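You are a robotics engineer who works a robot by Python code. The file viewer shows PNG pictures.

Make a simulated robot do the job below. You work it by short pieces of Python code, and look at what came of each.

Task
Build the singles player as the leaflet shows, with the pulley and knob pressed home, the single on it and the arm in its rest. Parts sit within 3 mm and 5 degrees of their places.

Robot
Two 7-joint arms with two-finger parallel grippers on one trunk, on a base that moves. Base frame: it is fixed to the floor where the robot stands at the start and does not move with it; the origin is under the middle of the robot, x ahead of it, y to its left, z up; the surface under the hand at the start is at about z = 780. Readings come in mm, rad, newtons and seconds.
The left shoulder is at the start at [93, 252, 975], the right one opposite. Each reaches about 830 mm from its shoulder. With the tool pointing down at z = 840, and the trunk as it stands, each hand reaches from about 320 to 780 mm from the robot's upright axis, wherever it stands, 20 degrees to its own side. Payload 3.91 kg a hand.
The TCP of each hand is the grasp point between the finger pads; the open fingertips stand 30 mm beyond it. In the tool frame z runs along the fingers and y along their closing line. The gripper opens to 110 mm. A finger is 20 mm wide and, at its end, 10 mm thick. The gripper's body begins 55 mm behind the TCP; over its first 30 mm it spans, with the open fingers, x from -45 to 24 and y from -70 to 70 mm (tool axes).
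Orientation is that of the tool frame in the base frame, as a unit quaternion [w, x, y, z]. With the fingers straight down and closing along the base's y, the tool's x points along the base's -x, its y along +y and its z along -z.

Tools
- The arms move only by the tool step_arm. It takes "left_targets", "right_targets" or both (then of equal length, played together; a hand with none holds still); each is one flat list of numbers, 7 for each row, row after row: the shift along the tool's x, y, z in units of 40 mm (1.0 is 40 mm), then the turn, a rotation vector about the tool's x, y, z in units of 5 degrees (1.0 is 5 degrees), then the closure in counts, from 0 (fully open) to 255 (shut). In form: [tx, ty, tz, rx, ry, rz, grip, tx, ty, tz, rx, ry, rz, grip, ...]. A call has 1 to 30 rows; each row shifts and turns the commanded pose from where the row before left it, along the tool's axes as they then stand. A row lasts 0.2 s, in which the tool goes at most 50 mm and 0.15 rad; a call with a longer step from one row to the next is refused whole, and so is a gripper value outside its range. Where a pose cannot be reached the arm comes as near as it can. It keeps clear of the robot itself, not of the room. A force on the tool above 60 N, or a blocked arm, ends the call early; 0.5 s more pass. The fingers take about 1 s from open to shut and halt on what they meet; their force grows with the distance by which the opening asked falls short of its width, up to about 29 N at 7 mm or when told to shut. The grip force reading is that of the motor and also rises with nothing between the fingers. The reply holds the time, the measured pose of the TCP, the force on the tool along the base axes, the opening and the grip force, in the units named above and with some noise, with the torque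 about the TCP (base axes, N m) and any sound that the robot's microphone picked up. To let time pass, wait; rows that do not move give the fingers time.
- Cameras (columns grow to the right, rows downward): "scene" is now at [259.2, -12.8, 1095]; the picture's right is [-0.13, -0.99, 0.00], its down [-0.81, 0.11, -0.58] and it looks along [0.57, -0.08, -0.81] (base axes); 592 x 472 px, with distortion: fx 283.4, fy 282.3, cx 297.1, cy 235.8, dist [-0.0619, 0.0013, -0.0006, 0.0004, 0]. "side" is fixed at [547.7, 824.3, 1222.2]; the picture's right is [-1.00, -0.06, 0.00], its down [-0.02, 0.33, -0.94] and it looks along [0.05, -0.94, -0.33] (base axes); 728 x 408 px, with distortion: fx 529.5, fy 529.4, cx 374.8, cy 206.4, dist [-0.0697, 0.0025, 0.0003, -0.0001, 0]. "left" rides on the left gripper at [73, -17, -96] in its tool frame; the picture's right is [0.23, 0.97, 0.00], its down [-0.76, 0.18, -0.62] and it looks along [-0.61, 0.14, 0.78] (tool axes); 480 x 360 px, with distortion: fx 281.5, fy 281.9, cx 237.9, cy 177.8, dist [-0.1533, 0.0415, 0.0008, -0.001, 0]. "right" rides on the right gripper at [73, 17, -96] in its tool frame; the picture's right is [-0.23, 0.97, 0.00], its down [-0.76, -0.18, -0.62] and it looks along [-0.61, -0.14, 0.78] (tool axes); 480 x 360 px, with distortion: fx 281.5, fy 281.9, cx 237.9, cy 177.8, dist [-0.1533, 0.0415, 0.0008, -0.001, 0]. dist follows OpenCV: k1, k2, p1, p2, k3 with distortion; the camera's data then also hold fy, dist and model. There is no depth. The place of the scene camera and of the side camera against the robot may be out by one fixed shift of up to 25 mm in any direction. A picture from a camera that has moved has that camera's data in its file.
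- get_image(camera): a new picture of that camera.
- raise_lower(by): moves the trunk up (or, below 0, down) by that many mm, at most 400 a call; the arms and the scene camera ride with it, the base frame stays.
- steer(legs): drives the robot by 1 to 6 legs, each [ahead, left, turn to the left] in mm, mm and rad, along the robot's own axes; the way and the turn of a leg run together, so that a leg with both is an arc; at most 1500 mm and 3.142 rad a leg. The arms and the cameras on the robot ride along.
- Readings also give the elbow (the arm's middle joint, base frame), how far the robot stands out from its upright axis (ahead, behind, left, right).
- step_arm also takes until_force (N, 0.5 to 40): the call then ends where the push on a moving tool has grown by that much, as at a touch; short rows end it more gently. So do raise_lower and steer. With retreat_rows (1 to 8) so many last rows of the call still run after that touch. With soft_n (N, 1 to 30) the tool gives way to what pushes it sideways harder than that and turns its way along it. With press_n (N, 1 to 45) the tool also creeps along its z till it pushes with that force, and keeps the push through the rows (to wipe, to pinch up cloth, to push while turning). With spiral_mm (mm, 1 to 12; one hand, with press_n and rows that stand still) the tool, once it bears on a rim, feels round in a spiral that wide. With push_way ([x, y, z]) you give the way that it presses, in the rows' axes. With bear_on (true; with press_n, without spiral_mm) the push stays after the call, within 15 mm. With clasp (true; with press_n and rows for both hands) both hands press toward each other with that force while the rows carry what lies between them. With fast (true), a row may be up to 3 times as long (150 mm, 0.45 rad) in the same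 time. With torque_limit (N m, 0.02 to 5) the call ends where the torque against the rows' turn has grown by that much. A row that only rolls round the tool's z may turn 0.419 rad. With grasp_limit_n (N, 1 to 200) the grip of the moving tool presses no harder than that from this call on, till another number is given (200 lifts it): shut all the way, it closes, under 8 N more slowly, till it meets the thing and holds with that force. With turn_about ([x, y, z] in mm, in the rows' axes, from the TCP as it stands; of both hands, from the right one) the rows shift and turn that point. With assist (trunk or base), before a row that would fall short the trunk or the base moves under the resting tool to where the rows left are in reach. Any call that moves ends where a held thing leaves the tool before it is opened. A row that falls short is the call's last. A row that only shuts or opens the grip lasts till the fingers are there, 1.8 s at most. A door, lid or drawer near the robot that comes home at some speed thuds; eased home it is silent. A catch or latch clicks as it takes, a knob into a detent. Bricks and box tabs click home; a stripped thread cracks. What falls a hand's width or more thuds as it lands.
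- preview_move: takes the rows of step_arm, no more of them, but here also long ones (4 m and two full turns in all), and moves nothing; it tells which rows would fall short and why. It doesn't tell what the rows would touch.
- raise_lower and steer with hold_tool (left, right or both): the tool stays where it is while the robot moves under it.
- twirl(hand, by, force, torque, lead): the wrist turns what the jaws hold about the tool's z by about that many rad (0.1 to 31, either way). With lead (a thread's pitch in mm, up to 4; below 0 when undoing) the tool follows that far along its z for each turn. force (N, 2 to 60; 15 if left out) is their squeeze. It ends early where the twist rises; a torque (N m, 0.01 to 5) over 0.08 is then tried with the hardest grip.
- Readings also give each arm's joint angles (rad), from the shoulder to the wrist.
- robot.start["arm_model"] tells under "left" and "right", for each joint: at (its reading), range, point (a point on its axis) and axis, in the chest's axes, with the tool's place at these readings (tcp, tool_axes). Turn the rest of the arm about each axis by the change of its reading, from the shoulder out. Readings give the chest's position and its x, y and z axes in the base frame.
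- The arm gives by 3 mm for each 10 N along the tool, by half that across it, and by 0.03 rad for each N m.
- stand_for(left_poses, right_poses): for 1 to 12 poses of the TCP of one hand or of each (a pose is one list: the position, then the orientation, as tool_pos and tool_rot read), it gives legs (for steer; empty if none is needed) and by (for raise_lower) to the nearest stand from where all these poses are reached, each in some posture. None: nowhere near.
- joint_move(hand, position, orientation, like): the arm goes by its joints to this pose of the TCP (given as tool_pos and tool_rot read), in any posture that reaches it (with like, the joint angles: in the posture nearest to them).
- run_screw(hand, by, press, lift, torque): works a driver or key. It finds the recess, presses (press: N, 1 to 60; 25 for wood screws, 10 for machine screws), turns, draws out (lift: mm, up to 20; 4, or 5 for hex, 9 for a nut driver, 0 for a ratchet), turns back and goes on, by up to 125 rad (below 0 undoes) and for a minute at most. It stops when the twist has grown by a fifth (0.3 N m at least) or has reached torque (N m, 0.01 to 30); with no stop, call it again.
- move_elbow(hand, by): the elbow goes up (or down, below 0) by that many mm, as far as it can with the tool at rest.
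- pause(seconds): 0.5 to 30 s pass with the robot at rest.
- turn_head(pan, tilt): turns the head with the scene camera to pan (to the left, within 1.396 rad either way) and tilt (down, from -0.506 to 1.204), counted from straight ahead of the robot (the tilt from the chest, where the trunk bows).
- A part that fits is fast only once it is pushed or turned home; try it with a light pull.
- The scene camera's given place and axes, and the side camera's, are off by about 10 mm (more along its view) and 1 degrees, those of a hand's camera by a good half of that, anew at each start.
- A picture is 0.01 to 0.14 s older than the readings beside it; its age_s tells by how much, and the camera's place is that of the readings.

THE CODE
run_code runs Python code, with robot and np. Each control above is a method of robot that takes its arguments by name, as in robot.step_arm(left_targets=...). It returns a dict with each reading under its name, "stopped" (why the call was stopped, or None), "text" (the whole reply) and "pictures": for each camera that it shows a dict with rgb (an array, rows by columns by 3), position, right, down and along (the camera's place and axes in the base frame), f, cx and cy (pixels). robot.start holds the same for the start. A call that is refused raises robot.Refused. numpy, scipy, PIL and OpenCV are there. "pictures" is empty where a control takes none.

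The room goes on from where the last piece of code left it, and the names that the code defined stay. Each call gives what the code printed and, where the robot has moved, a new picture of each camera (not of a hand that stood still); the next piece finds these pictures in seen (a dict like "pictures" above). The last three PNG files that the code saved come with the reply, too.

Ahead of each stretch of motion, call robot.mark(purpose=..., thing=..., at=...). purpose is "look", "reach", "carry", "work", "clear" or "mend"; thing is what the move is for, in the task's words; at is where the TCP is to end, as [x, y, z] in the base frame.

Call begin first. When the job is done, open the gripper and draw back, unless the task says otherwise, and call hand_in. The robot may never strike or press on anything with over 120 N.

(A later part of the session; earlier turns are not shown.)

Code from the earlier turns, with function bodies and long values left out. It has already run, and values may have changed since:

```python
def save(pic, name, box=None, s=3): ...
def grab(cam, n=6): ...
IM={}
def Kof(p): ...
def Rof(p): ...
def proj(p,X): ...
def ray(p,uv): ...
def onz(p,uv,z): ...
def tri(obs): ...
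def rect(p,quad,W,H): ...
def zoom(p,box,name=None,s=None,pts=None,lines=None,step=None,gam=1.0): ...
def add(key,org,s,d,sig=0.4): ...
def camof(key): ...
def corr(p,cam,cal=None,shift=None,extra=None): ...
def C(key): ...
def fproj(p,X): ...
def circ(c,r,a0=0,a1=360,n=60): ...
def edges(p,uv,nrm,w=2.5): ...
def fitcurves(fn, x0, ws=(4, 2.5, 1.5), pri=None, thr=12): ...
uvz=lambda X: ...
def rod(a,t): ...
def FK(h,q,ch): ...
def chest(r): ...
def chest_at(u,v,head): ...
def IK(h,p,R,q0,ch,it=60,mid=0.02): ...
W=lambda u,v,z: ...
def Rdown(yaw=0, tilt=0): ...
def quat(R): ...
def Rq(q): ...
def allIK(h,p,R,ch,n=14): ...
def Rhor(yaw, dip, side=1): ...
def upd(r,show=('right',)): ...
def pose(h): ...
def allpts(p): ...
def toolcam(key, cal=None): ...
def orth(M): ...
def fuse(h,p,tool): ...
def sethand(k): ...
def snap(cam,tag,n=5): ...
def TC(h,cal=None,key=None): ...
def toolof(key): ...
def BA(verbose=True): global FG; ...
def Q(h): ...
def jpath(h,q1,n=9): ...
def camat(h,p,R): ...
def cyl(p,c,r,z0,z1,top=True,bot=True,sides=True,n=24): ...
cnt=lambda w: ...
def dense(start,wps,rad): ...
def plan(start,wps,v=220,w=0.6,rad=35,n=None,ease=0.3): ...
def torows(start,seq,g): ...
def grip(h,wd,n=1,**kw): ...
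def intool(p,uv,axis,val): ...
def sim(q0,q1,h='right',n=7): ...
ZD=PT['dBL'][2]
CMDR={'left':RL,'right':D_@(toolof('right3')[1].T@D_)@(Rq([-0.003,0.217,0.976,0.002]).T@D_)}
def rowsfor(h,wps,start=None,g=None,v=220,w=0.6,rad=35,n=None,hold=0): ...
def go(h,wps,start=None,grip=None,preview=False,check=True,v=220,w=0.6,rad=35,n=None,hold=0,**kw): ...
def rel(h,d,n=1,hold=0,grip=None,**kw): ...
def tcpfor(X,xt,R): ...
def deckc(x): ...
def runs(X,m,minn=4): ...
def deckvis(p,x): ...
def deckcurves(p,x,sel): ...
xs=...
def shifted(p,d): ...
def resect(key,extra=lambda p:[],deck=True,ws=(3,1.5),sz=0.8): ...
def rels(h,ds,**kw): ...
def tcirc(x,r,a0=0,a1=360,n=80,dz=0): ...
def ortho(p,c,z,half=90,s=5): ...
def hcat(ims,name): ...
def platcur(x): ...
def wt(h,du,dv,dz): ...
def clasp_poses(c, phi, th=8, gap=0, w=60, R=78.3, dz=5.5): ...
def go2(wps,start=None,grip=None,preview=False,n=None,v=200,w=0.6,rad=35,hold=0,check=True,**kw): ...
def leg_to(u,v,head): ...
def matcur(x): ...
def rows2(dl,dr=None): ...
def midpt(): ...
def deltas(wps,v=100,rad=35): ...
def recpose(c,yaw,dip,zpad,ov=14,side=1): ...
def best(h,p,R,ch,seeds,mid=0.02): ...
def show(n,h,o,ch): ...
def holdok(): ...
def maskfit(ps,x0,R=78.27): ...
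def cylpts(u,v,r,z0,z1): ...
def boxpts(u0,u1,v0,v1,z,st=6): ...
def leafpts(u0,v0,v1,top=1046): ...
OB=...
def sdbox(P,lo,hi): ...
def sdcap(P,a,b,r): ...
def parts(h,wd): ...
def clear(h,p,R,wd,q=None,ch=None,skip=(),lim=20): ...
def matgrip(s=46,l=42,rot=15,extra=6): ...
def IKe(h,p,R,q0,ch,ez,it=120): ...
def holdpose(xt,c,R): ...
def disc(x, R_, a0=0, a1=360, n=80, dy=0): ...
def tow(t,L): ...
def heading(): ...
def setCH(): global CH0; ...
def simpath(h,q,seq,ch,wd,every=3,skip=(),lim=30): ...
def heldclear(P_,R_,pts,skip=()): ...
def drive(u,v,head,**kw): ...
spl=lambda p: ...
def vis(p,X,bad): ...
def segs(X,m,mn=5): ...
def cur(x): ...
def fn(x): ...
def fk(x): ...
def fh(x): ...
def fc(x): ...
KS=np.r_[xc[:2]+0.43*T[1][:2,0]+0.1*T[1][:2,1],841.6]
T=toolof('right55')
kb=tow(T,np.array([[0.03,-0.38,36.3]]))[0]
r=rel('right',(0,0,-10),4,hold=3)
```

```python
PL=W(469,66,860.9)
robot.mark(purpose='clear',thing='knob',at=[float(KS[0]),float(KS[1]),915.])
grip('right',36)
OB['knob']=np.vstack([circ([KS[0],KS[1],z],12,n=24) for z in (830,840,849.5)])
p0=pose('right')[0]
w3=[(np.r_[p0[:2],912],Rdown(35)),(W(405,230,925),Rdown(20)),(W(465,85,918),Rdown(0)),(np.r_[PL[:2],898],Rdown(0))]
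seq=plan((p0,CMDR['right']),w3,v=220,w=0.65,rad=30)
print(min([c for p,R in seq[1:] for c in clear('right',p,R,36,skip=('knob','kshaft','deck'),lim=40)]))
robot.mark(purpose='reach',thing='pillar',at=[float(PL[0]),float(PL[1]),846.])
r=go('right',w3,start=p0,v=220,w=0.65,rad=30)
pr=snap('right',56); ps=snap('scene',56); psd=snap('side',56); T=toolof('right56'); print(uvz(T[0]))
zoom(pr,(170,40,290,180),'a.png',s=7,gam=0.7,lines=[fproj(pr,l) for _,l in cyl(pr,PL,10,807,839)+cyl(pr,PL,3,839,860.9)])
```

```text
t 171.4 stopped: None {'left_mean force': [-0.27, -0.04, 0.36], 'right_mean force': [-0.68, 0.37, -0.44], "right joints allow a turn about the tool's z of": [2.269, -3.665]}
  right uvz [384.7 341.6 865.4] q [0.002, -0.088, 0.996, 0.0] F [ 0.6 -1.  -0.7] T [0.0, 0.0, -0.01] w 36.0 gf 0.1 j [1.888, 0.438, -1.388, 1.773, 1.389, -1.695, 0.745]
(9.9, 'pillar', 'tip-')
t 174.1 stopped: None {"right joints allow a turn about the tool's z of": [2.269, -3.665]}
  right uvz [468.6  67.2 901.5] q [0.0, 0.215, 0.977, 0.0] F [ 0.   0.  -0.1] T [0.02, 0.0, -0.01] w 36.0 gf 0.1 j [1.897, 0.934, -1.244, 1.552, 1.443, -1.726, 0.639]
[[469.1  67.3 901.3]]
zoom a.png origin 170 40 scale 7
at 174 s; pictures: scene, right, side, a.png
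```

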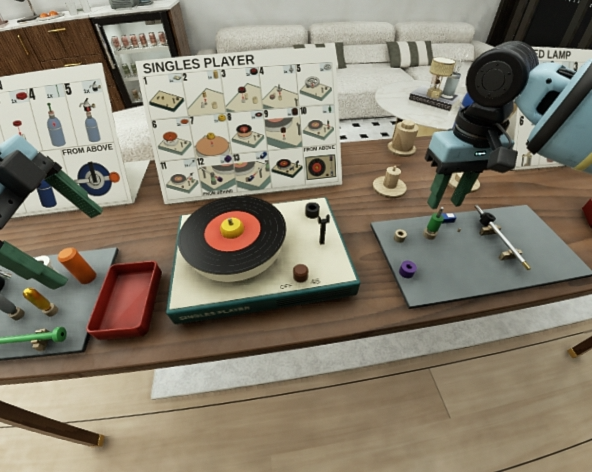

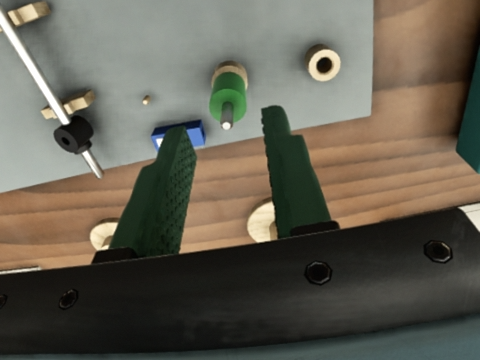

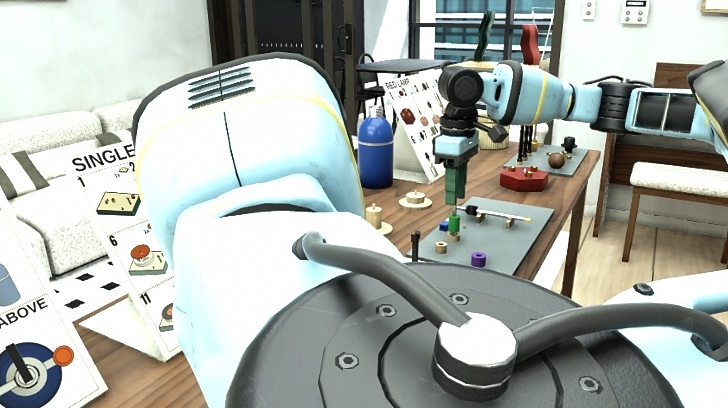

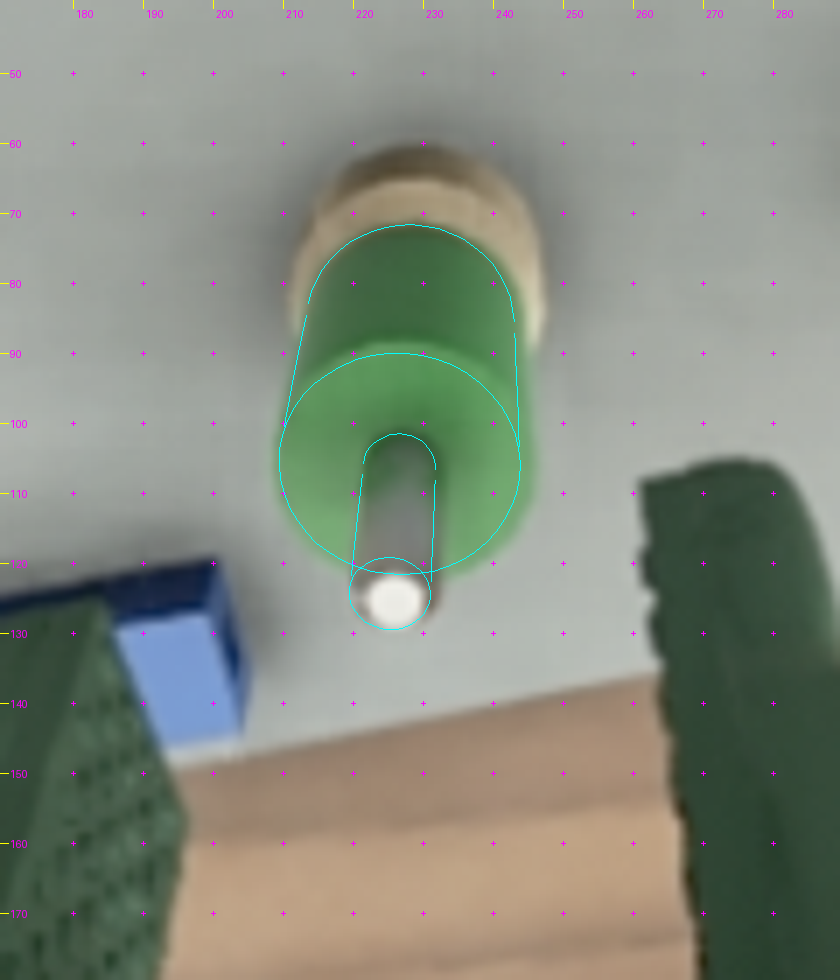

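```python
def fp(x): return cyl(pr,x[:2],x[2],x[3],x[4])+[(pr,circ([x[0],x[1],x[5]],2.1))]
xp=fitcurves(fp,[*PL[:2],10.5,807,839,861],ws=(2.5,1.5),thr=5,pri=[(4,839,0.3)])
print(uvz(np.r_[xp[:2],839]),(np.r_[xp[:2],839]-T[0])@T[1])
zoom(pr,(190,50,270,140),'a.png',s=8,gam=0.7,lines=[fproj(pr,l) for _,l in fp(xp)])
for p_,nm in ((ps,'b.png'),(psd,'c.png')):
    q=fproj(p_,np.array([[*xp[:2],825]]))[0]
    zoom(p_,(int(q[0]-22),int(q[1]-24),int(q[0]+22),int(q[1]+24)),nm,s=18,lines=[fproj(p_,l) for _,l in cyl(p_,xp[:2],xp[2],xp[3],xp[4])+cyl(p_,xp[:2],3,xp[4],xp[5])],gam=0.8)
```

```text
fit [ 453.26 -138.07   10.86  808.95  839.    861.92] n 163 mad 0.11
[[469.1  66.4 839. ]] [-0.05180927 -0.88660721 62.25819631]
zoom a.png origin 190 50 scale 8
zoom b.png origin 413 197 scale 18
zoom c.png origin 431 197 scale 18
at 174 s; pictures: a.png, b.png, c.png
```

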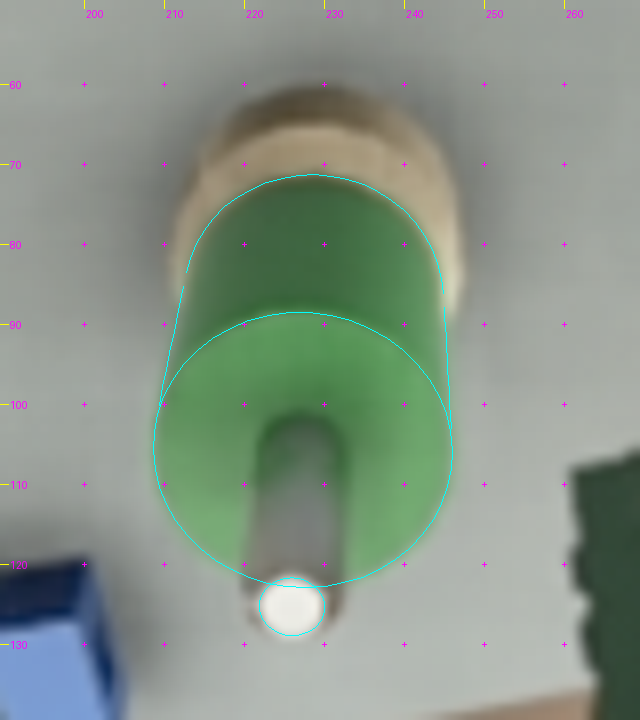

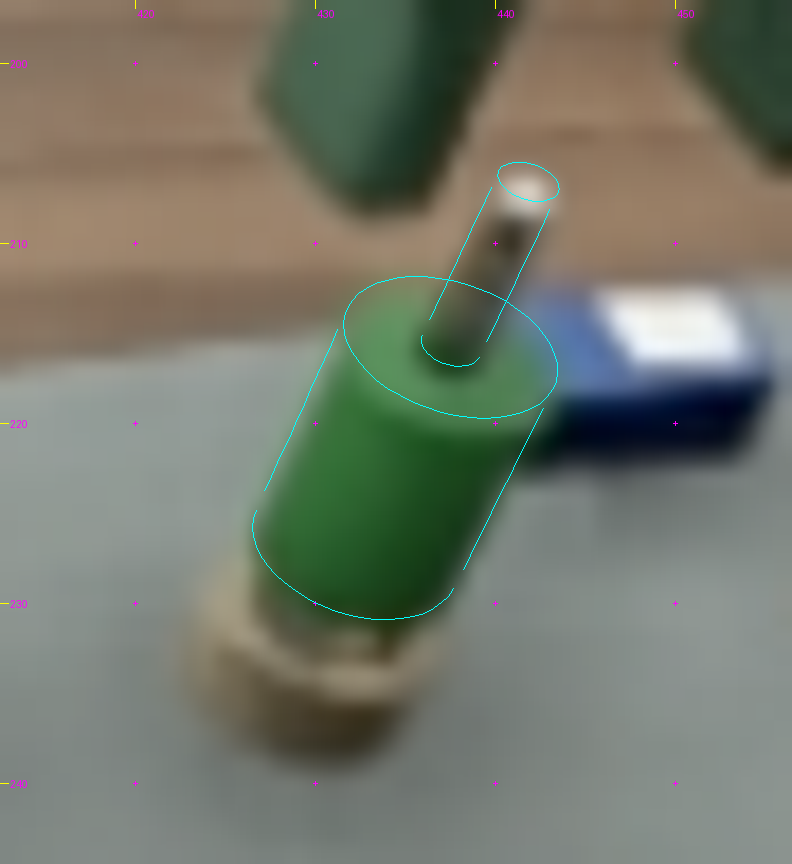

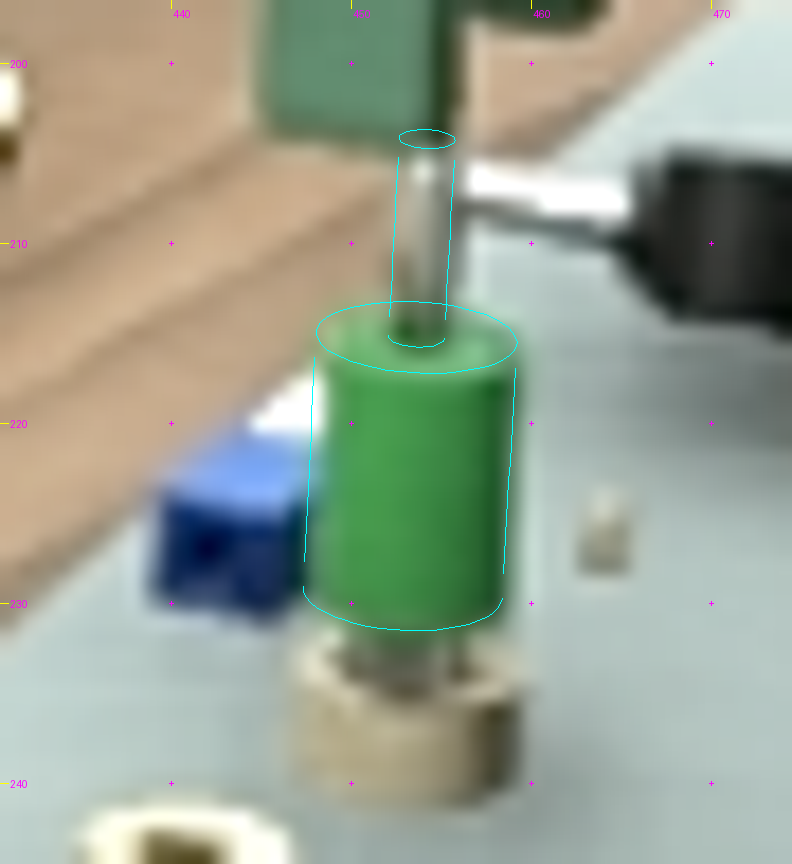

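```python
r=rels('right',[(0.2,-0.1,7),(0.2,-0.2,15),(0.2,-0.1,17),(0,0,11),(0,0,5)])
grip('right',0)
snap('right',57); T=toolof('right57'); print(uvz(T[0]))
t=TC('right',key='right57')
zoom(t,(170,70,290,240),'a.png',s=6,gam=0.6)
print(xs)
SK=W(527.4,295.2,844)
w4=[(np.r_[T[0][:2],905],Rdown(0)),(W(515,200,945),Rdown(0)),(W(527.4,285,945),Rdown(0)),(np.r_[SK[:2],930],Rdown(0))]
go('right',w4,start=T[0],v=200,w=0.65,rad=30,preview=True)
seq=plan((T[0],CMDR['right']),w4,v=200,w=0.65,rad=30)
print([clear('right',p,R,22,skip=('pillar','holder'),lim=40) for p,R in seq])
```

```text
t 175.5 stopped: None {"right joints allow a turn about the tool's z of": [2.269, -3.491]}
  right uvz [468.4  66.6 843.7] q [0.0, 0.215, 0.977, 0.0] F [-0.3  0.5 -0.4] T [0.0, -0.02, 0.03] w 36.0 gf 0.0 j [1.812, 0.934, -1.292, 1.539, 1.396, -1.606, 0.628]
t 176.0 stopped: None {'left_mean force': [0.6, -0.15, 0.1], 'right_mean force': [0.3, 0.3, -0.1], "right joints allow a turn about the tool's z of": [2.269, -3.491]}
  right uvz [468.4  66.6 843.6] q [0.0, 0.215, 0.977, 0.0] F [ 0.6 -0.2  0. ] T [0.0, -0.03, 0.0] w 21.1 gf 29.2 j [1.812, 0.934, -1.292, 1.539, 1.396, -1.606, 0.628]
[[469.1  66.3 844.3]]
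zoom a.png origin 170 70 scale 6
[602.74921216  44.70263684  13.53894451 843.96654641]
11 rows: every row is in reach
[[(23.3, 'cart', 'tip-'), (32.9, 'tray', 'tip+')], [(39.5, 'cart', 'tip-')], [], [], [], [], [], [], [], [], []]
at 176 s; pictures: scene, right, side, a.png
```

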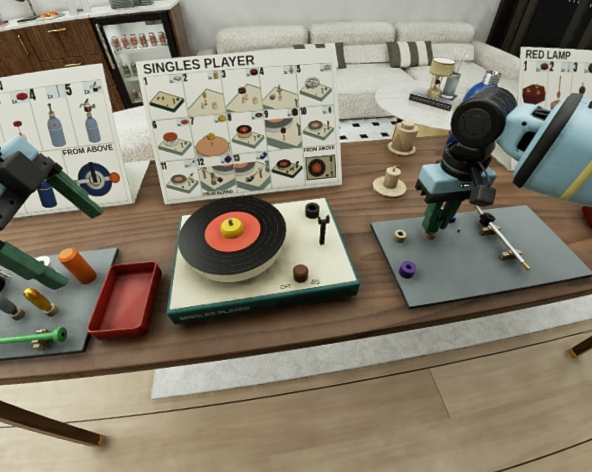

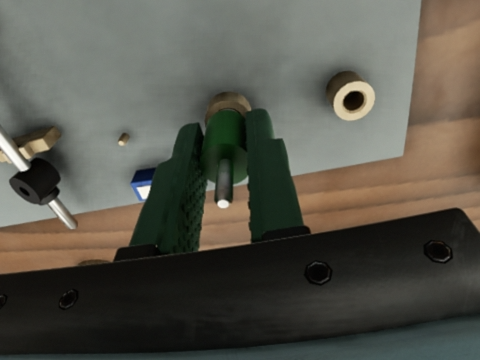

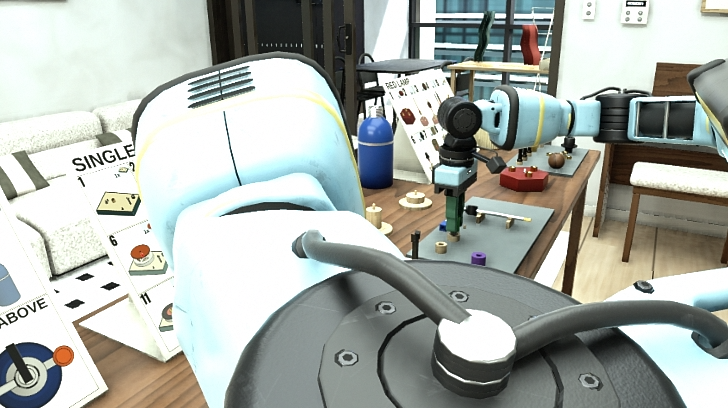

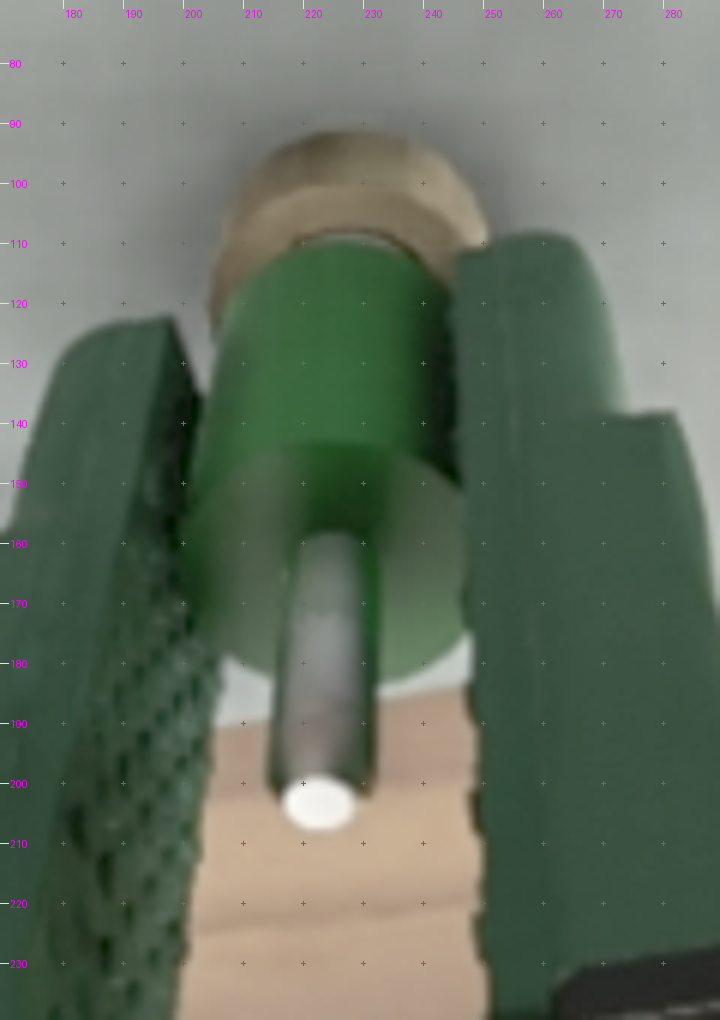

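```python
robot.mark(purpose='carry',thing='pillar',at=[float(SK[0]),float(SK[1]),881.])
w4=[(np.r_[T[0][:2],900],Rdown(0)),(W(515,200,935),Rdown(0)),(W(527.4,285,935),Rdown(0)),(np.r_[SK[:2],914],Rdown(0))]
r=go('right',w4,start=T[0],v=190,w=0.65,rad=28)
snap('right',58); snap('scene',58); snap('left',58)
Traw=toolof('right58'); resect('right58'); resect('scene58'); resect('left58'); pr=C('right58'); ps=C('scene58'); pl=C('left58'); T=toolof('right58'); print(uvz(T[0]),uvz(Traw[0]))
t=TC('right',key='right58')
zoom(pr,(170,60,290,220),'a.png',s=6,gam=0.6,lines=[fproj(pr,l) for _,l in cyl(pr,SK,13.5,ZD,844)])
q=fproj(ps,SK[None])[0]
pb=tow(T,np.array([[0,-0.5,56.7]]))[0]
zoom(ps,(int(q[0]-22),int(q[1]-32),int(q[0]+22),int(q[1]+18)),'b.png',s=18,gam=0.6,lines=[fproj(ps,l) for _,l in cyl(ps,SK,13.5,ZD,844)+cyl(ps,pb,6,pb[2],pb[2]+20,top=False)])
```

```text
t 178.6 stopped: None {"right joints allow a turn about the tool's z of": [2.094, -3.84]}
  right uvz [525.8 295.8 915.3] q [0.002, 0.215, 0.977, -0.002] F [-0.1 -0.4 -0.9] T [-0.01, 0.01, 0.01] w 20.8 gf 29.1 j [2.009, 0.326, -1.316, 1.157, 1.388, -1.735, 0.853]
[(0, 26), (1, 28)]
fit [-0.64 -0.01 -0.16] n 84 mad 0.07
shift uvz [[-0.6 -0.3 -0.2]]
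[(1, 62), (2, 19), (2, 49), (3, 39), (3, 9)]
fit [-0.09 -0.73  0.38] n 208 mad 0.1
shift uvz [[ 0.2 -0.7  0.4]]
[(2, 70), (3, 70)]
fit [ 0.2  -0.51  0.18] n 170 mad 0.11
shift uvz [[ 0.4 -0.4  0.2]]
[[525.7 295.8 915.5]] [[526.3 296.  915.7]]
zoom a.png origin 170 60 scale 6
zoom b.png origin 290 174 scale 18
at 179 s; pictures: scene, right, side, a.png, b.png
```

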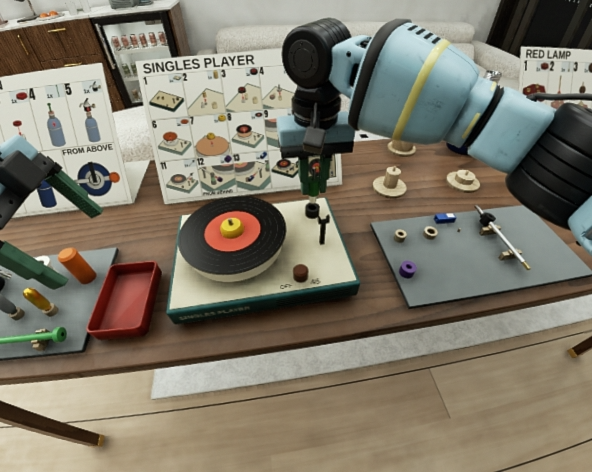

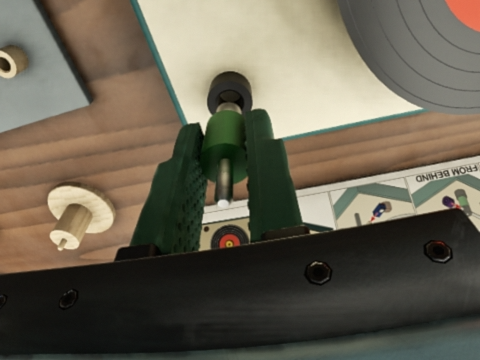

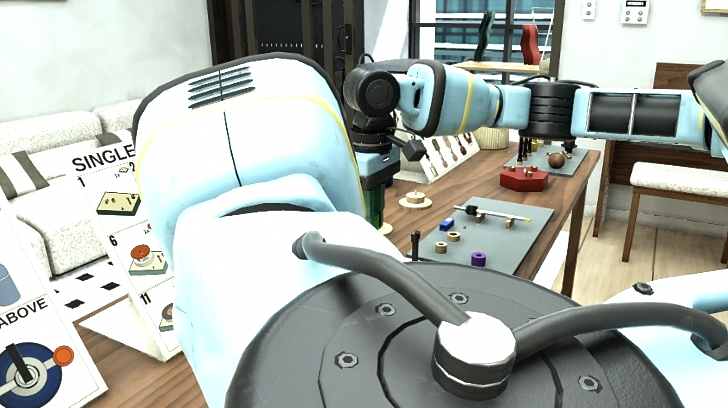

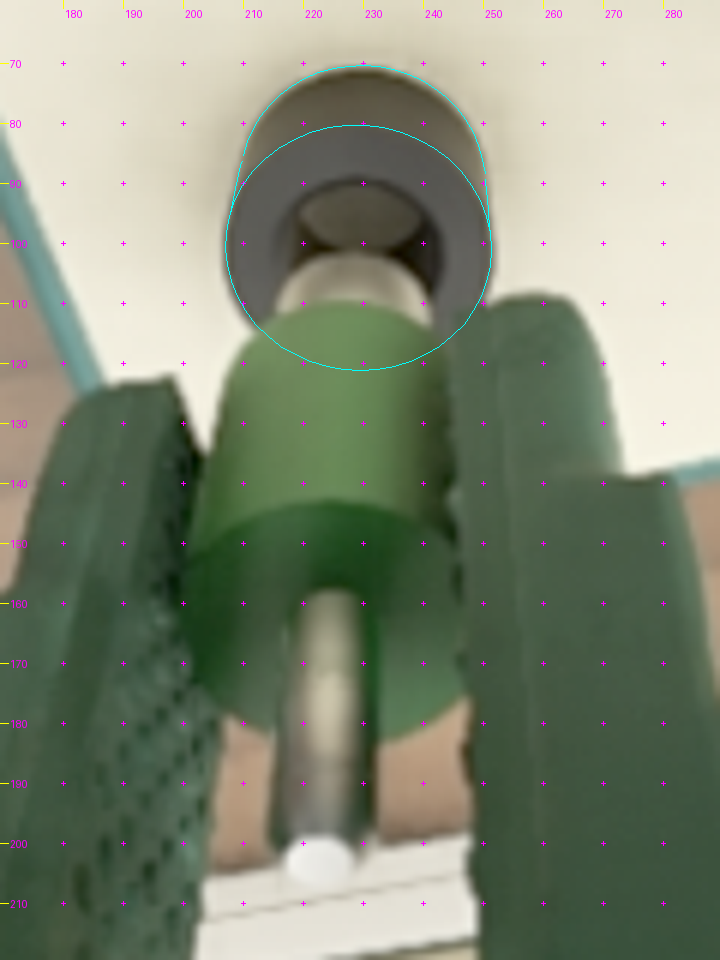

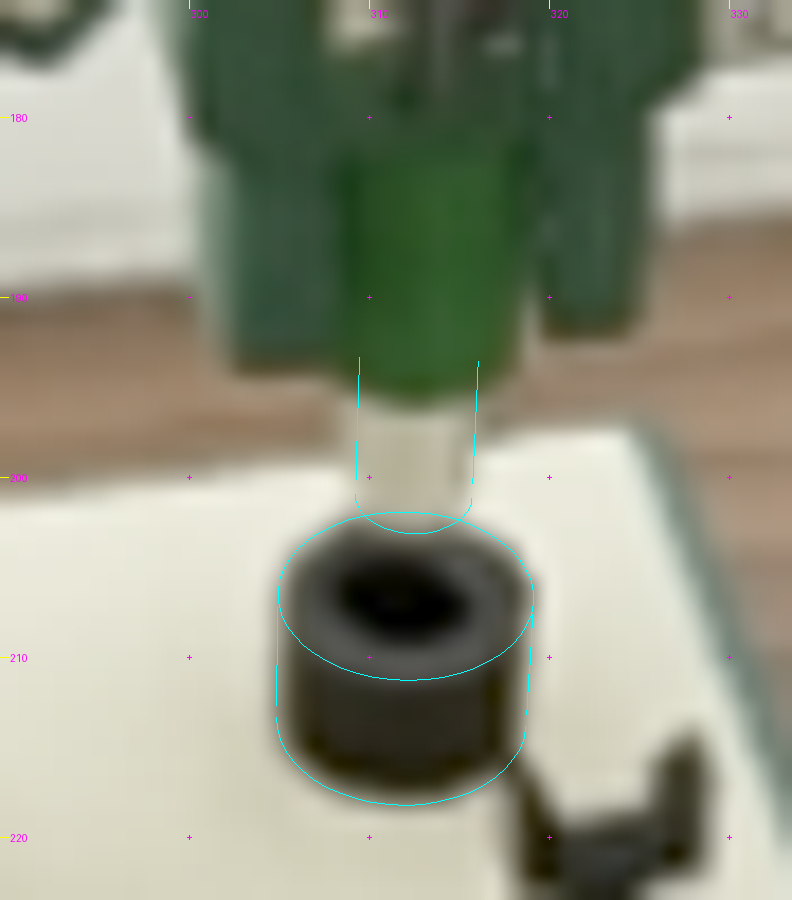

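```python
def fh(x): return [(t,circ([x[0],x[1],35.6],11,-70,60,30)),(t,circ([x[0],x[1],5.5],11,-70,60,30)),(t,circ([x[0],x[1],x[2]],2.1))]
xph=fitcurves(fh,[0,-0.5,-17.5],ws=(2.5,1.5),thr=5)
az=np.degrees(np.arctan2(*(pr['position']-SK)[[1,0]]))
def fs(x): return [(pr,circ([x[0],x[1],ZD],x[2],az-80,az+80,40)),(pr,circ([x[0],x[1],844],x[2],az+85,az+120,10)),(pr,circ([x[0],x[1],844],x[2],az-120,az-85,10)),(pr,circ([x[0],x[1],844],x[3],az-90,az+90,30))]
xs2=fitcurves(fs,[*SK[:2],13.5,8.2],ws=(2.5,1.5),thr=4)
print(uvz(np.r_[xs2[:2],844]),(np.r_[xs2[:2],844]-T[0])@T[1])
zoom(pr,(190,60,270,220),'a.png',s=7,gam=0.6,lines=[fproj(p,l) for p,l in fh(xph)+fs(xs2)]+[fproj(t,circ([xph[0],xph[1],56],7,-80,80))])
q=fproj(pl,SK[None])[0]; print(q)
zoom(pl,(int(q[0]-30),int(q[1]-20),int(q[0]+30),int(q[1]+50)),'b.png',s=12,gam=0.6,lines=[fproj(pl,l) for _,l in cyl(pl,SK,13.5,ZD,844)+cyl(pl,pb,7,pb[2],pb[2]+20,top=False)])
```

```text
fit [ -0.51  -0.17 -17.22] n 112 mad 0.22
fit [603.23  44.23  13.89   8.82] n 86 mad 0.05
[[528. 295. 844.]] [-2.00579353 -0.51259037 71.52518533]
zoom a.png origin 190 60 scale 7
[280.29096347 231.8059404 ]
zoom b.png origin 250 211 scale 12
at 179 s; pictures: a.png, b.png
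```

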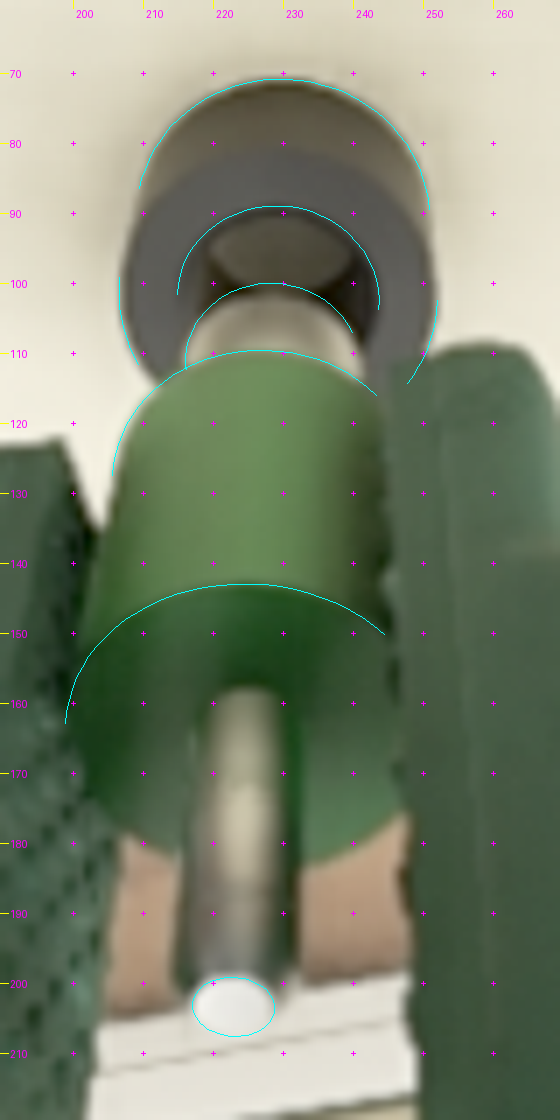

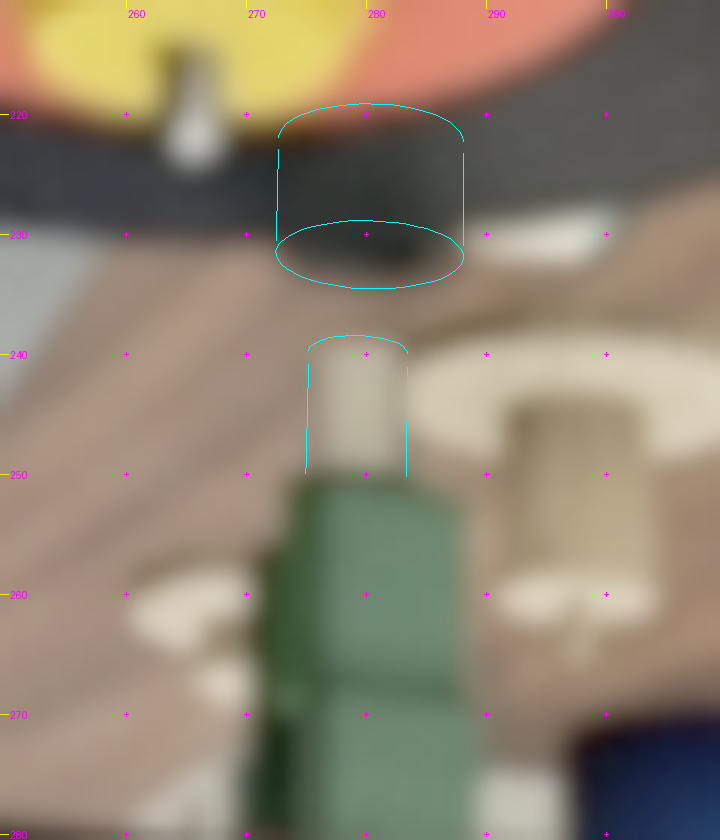

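```python
r=rels('right',[(-0.7,-0.2,4),(-0.6,-0.2,5)]+[(0,0,4.5)]*4+[(0,0,3)]*4,until_force=5)
snap('right',59); resect('right59'); T=toolof('right59'); print(uvz(T[0]),uvz(tow(T,np.array([[-0.5,-0.2,56.5],[-0.5,-0.2,35.6]]))))
ps=snap('scene',59); q=fproj(ps,SK[None])[0]
zoom(ps,(int(q[0]-22),int(q[1]-32),int(q[0]+22),int(q[1]+18)),'b.png',s=18,gam=0.6)
```

```text
t 181.2 stopped: stopped in row 10 (right hand): the force on the tool changed by as much as was asked; the commanded pose now lies on the row's line, as far along as the tool got {"right joints allow a turn about the tool's z of": [2.269, -3.84], 'stopped in row 10 (right hand)': "the force on the tool changed by as much as was asked; the commanded pose now lies on the row's line, as far along as the tool got"}
  right uvz [526.5 295.7 882.4] q [0.002, 0.215, 0.977, -0.001] F [-0.1  0.9  0.3] T [0.0, 0.02, 0.02] w 20.8 gf 28.8 j [1.955, 0.326, -1.325, 1.152, 1.353, -1.688, 0.845]
[(1, 25)]
fit [-0.3  -0.84  0.19] n 55 mad 0.07
shift uvz [[ 0.1 -0.9  0.2]]
[[527.4 294.8 882.1]] [[528.  294.5 825.6]
 [527.9 294.6 846.5]]
zoom b.png origin 290 174 scale 18
at 181 s; pictures: scene, right, side, b.png
```

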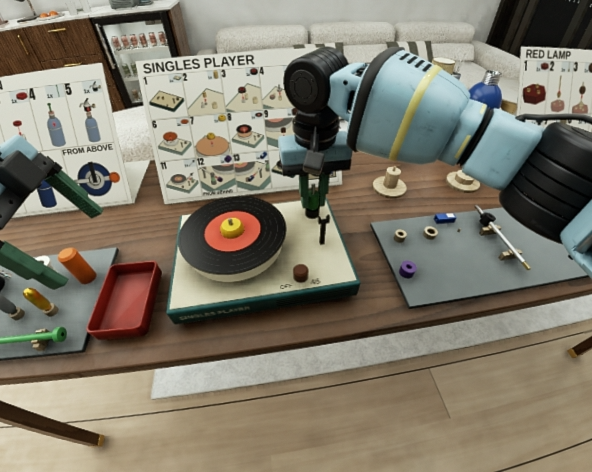

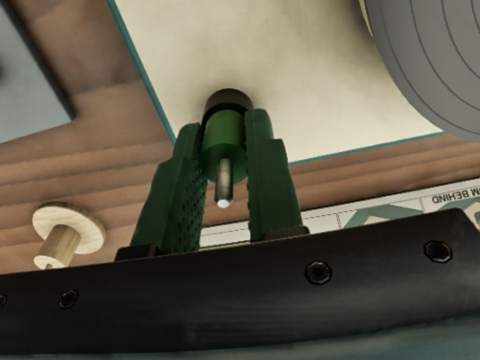

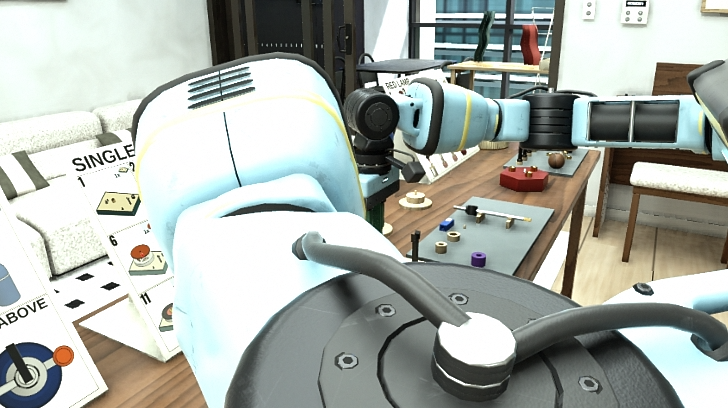

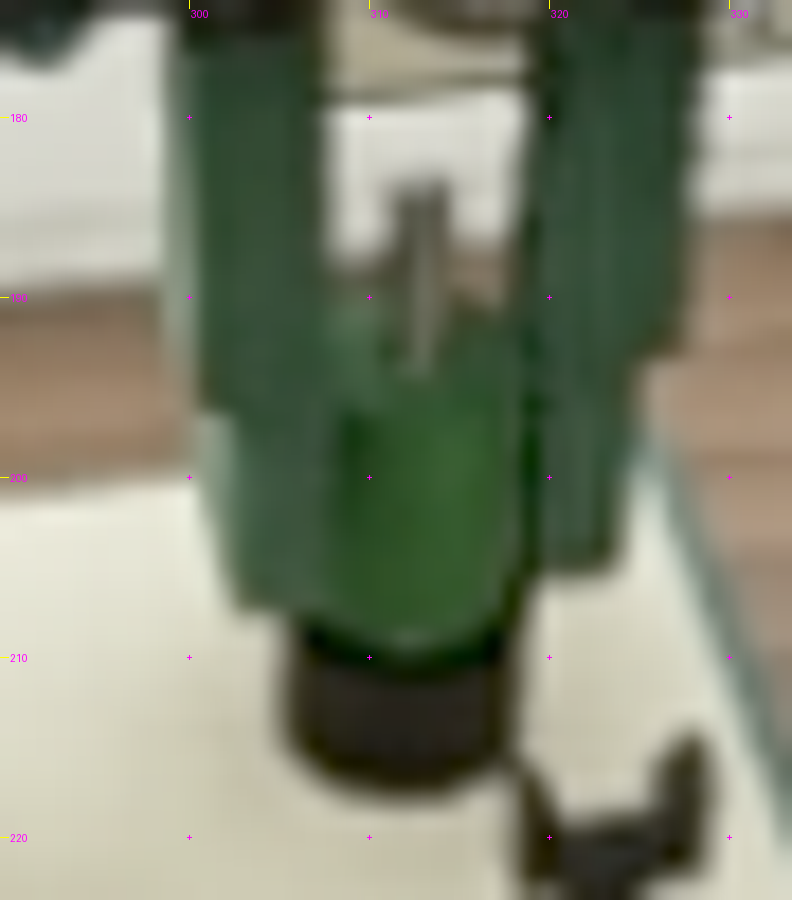

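```python
HB=W(473.7,-62.6,816.9)
p0=T[0]
robot.mark(purpose='clear',thing='pillar',at=[float(p0[0]),float(p0[1]),945.])
grip('right',37)
SK=W(527.8,294.8,844)
OB['pillar']=np.vstack([circ([SK[0],SK[1],z],11,n=24) for z in (846,856,866,876.5)]+[circ([SK[0],SK[1],z],3,n=8) for z in (880,885,890,895,899.5)])
w5=[(np.r_[p0[:2],958],Rdown(0)),(W(505,140,935),Rdown(0)),(W(476,-48,895),Rdown(0)),(np.r_[HB[:2],866],Rdown(0))]
seq=plan((p0,CMDR['right']),w5,v=220,w=0.65,rad=25,n=60)
print(min([c for p,R in seq[1:] for c in clear('right',p,R,37,skip=('sock','deck'),lim=40)]))
robot.mark(purpose='reach',thing='tone arm',at=[float(HB[0]),float(HB[1]),832.])
r=go('right',w5,start=p0,v=200,w=0.65,rad=25)
pr=snap('right',60); ps=snap('scene',60); psd=snap('side',60); pl=snap('left',60); T=toolof('right60'); print(uvz(T[0]))
zoom(pr,(150,0,310,190),'a.png',s=6,gam=0.6,lines=[fproj(pr,l) for _,l in cyl(pr,HB,11,797,816.9)])
```

```text
t 181.7 stopped: None {'left_mean force': [-0.13, 0.28, 0.05], 'right_mean force': [-0.3, -0.15, -0.06], "right joints allow a turn about the tool's z of": [2.269, -3.84]}
  right uvz [526.5 295.7 882.3] q [0.002, 0.215, 0.977, -0.002] F [-0.7 -0.9 -0.4] T [0.03, 0.01, 0.0] w 36.7 gf 0.0 j [1.955, 0.326, -1.325, 1.154, 1.353, -1.688, 0.845]
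(7.5, 'pillar', 'tip-')
t 185.2 stopped: None {"right joints allow a turn about the tool's z of": [2.618, -3.142]}
  right uvz [474.2 -63.6 866.3] q [0.002, 0.215, 0.977, -0.001] F [-0.2 -0.2 -0.9] T [0.0, -0.02, 0.02] w 36.7 gf 0.0 j [1.845, 1.073, -1.257, 1.33, 1.428, -1.616, 0.283]
[[474.4 -63.5 865.6]]
zoom a.png origin 150 0 scale 6
at 185 s; pictures: scene, right, side, a.png
```

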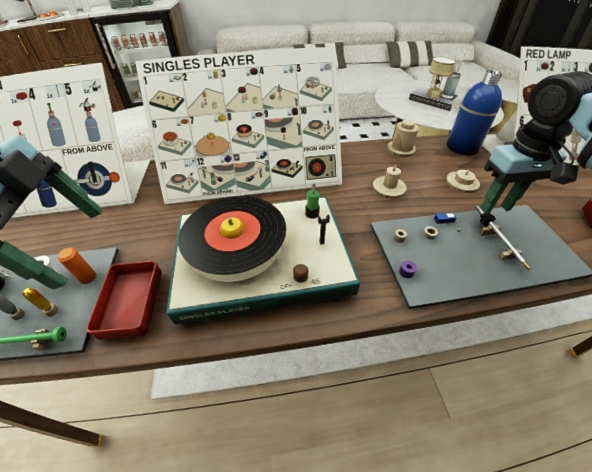

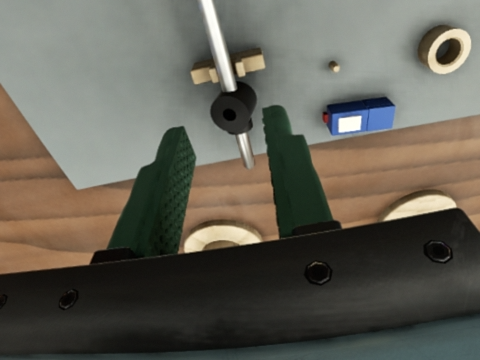

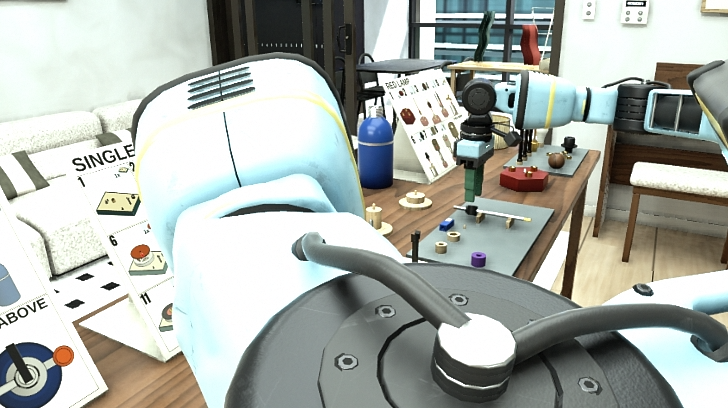

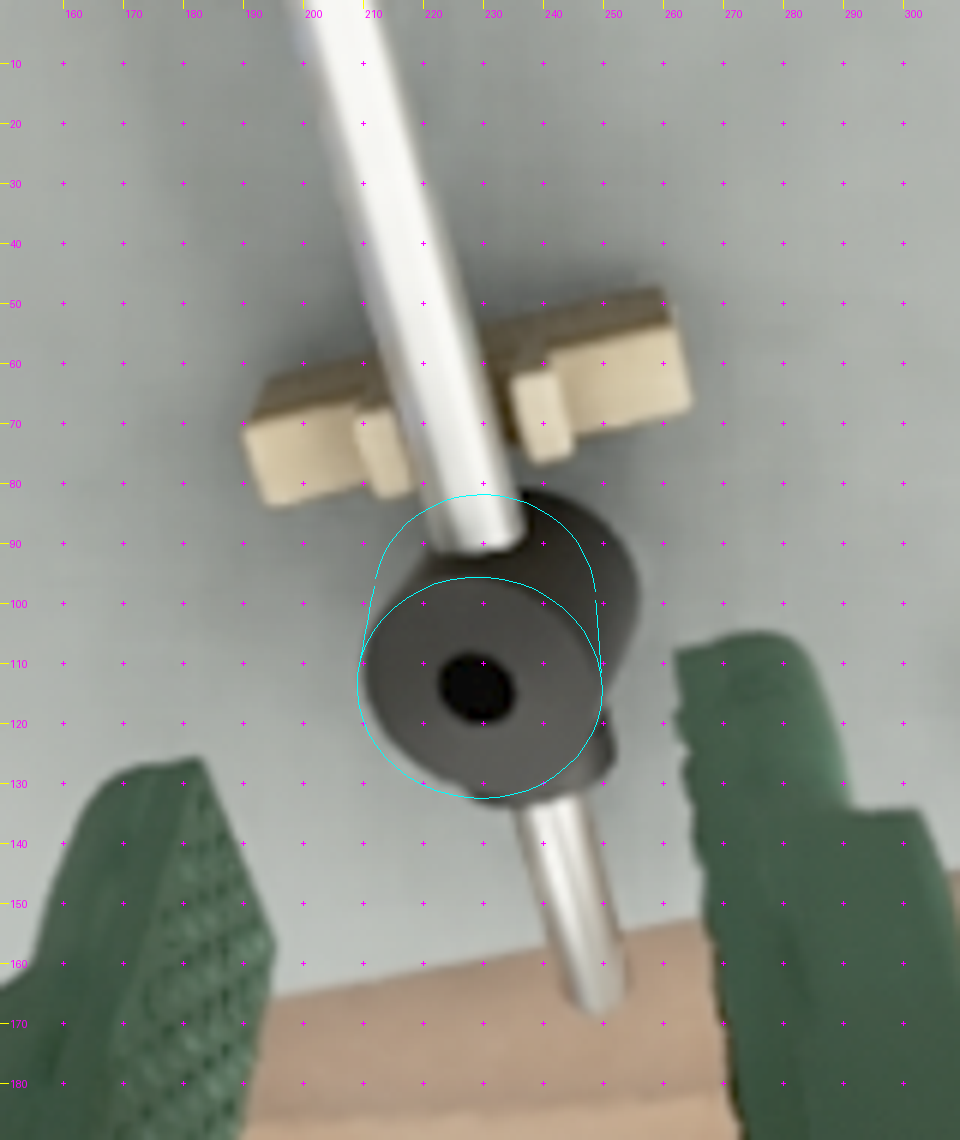

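```python
keys=[k for k in IM if k.startswith('right')]
good=[]
for k in keys:
    try:
        p=C(k); d=HB-p['position']
        if d@p['along']<=0: continue
        q=fproj(p,HB[None])[0]
        if 10<q[0]<470 and 10<q[1]<240 and d@p['along']/np.linalg.norm(d)>0.6: good.append((k,q.round(),round(np.linalg.norm(d))))
    except Exception as e: pass
print(good)
from PIL import Image
ims=[]
for k,q,d in good:
    p=C(k); h_=int(7000/d); im=Image.fromarray(np.clip(255*(p['rgb']/255.)**0.6,0,255).astype('uint8')).crop((int(q[0]-h_),int(q[1]-h_),int(q[0]+h_),int(q[1]+h_))).resize((300,300),Image.BICUBIC); ims.append(im)
Wd=5; o=Image.new('RGB',(300*Wd,300*((len(ims)+Wd-1)//Wd)))
for i,im in enumerate(ims): o.paste(im,(300*(i%Wd),300*(i//Wd)))
o.save('a.png')
zoom(pr,(310,80,410,150),'b.png',s=10,gam=0.6)
```

```text
[('right2', array([101.,  97.]), 458), ('right3', array([330., 189.]), 222), ('right11', array([368., 122.]), 158), ('right12', array([390., 161.]), 133), ('right26', array([285.,  66.]), 247), ('right31', array([377.,  12.]), 242), ('right41', array([295., 232.]), 210), ('right51', array([460., 187.]), 226), ('right56', array([ 65., 140.]), 241), ('right57', array([ 24., 189.]), 203), ('right60', array([229., 115.]), 154)]
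zoom b.png origin 310 80 scale 10
at 185 s; pictures: a.png, b.png
```

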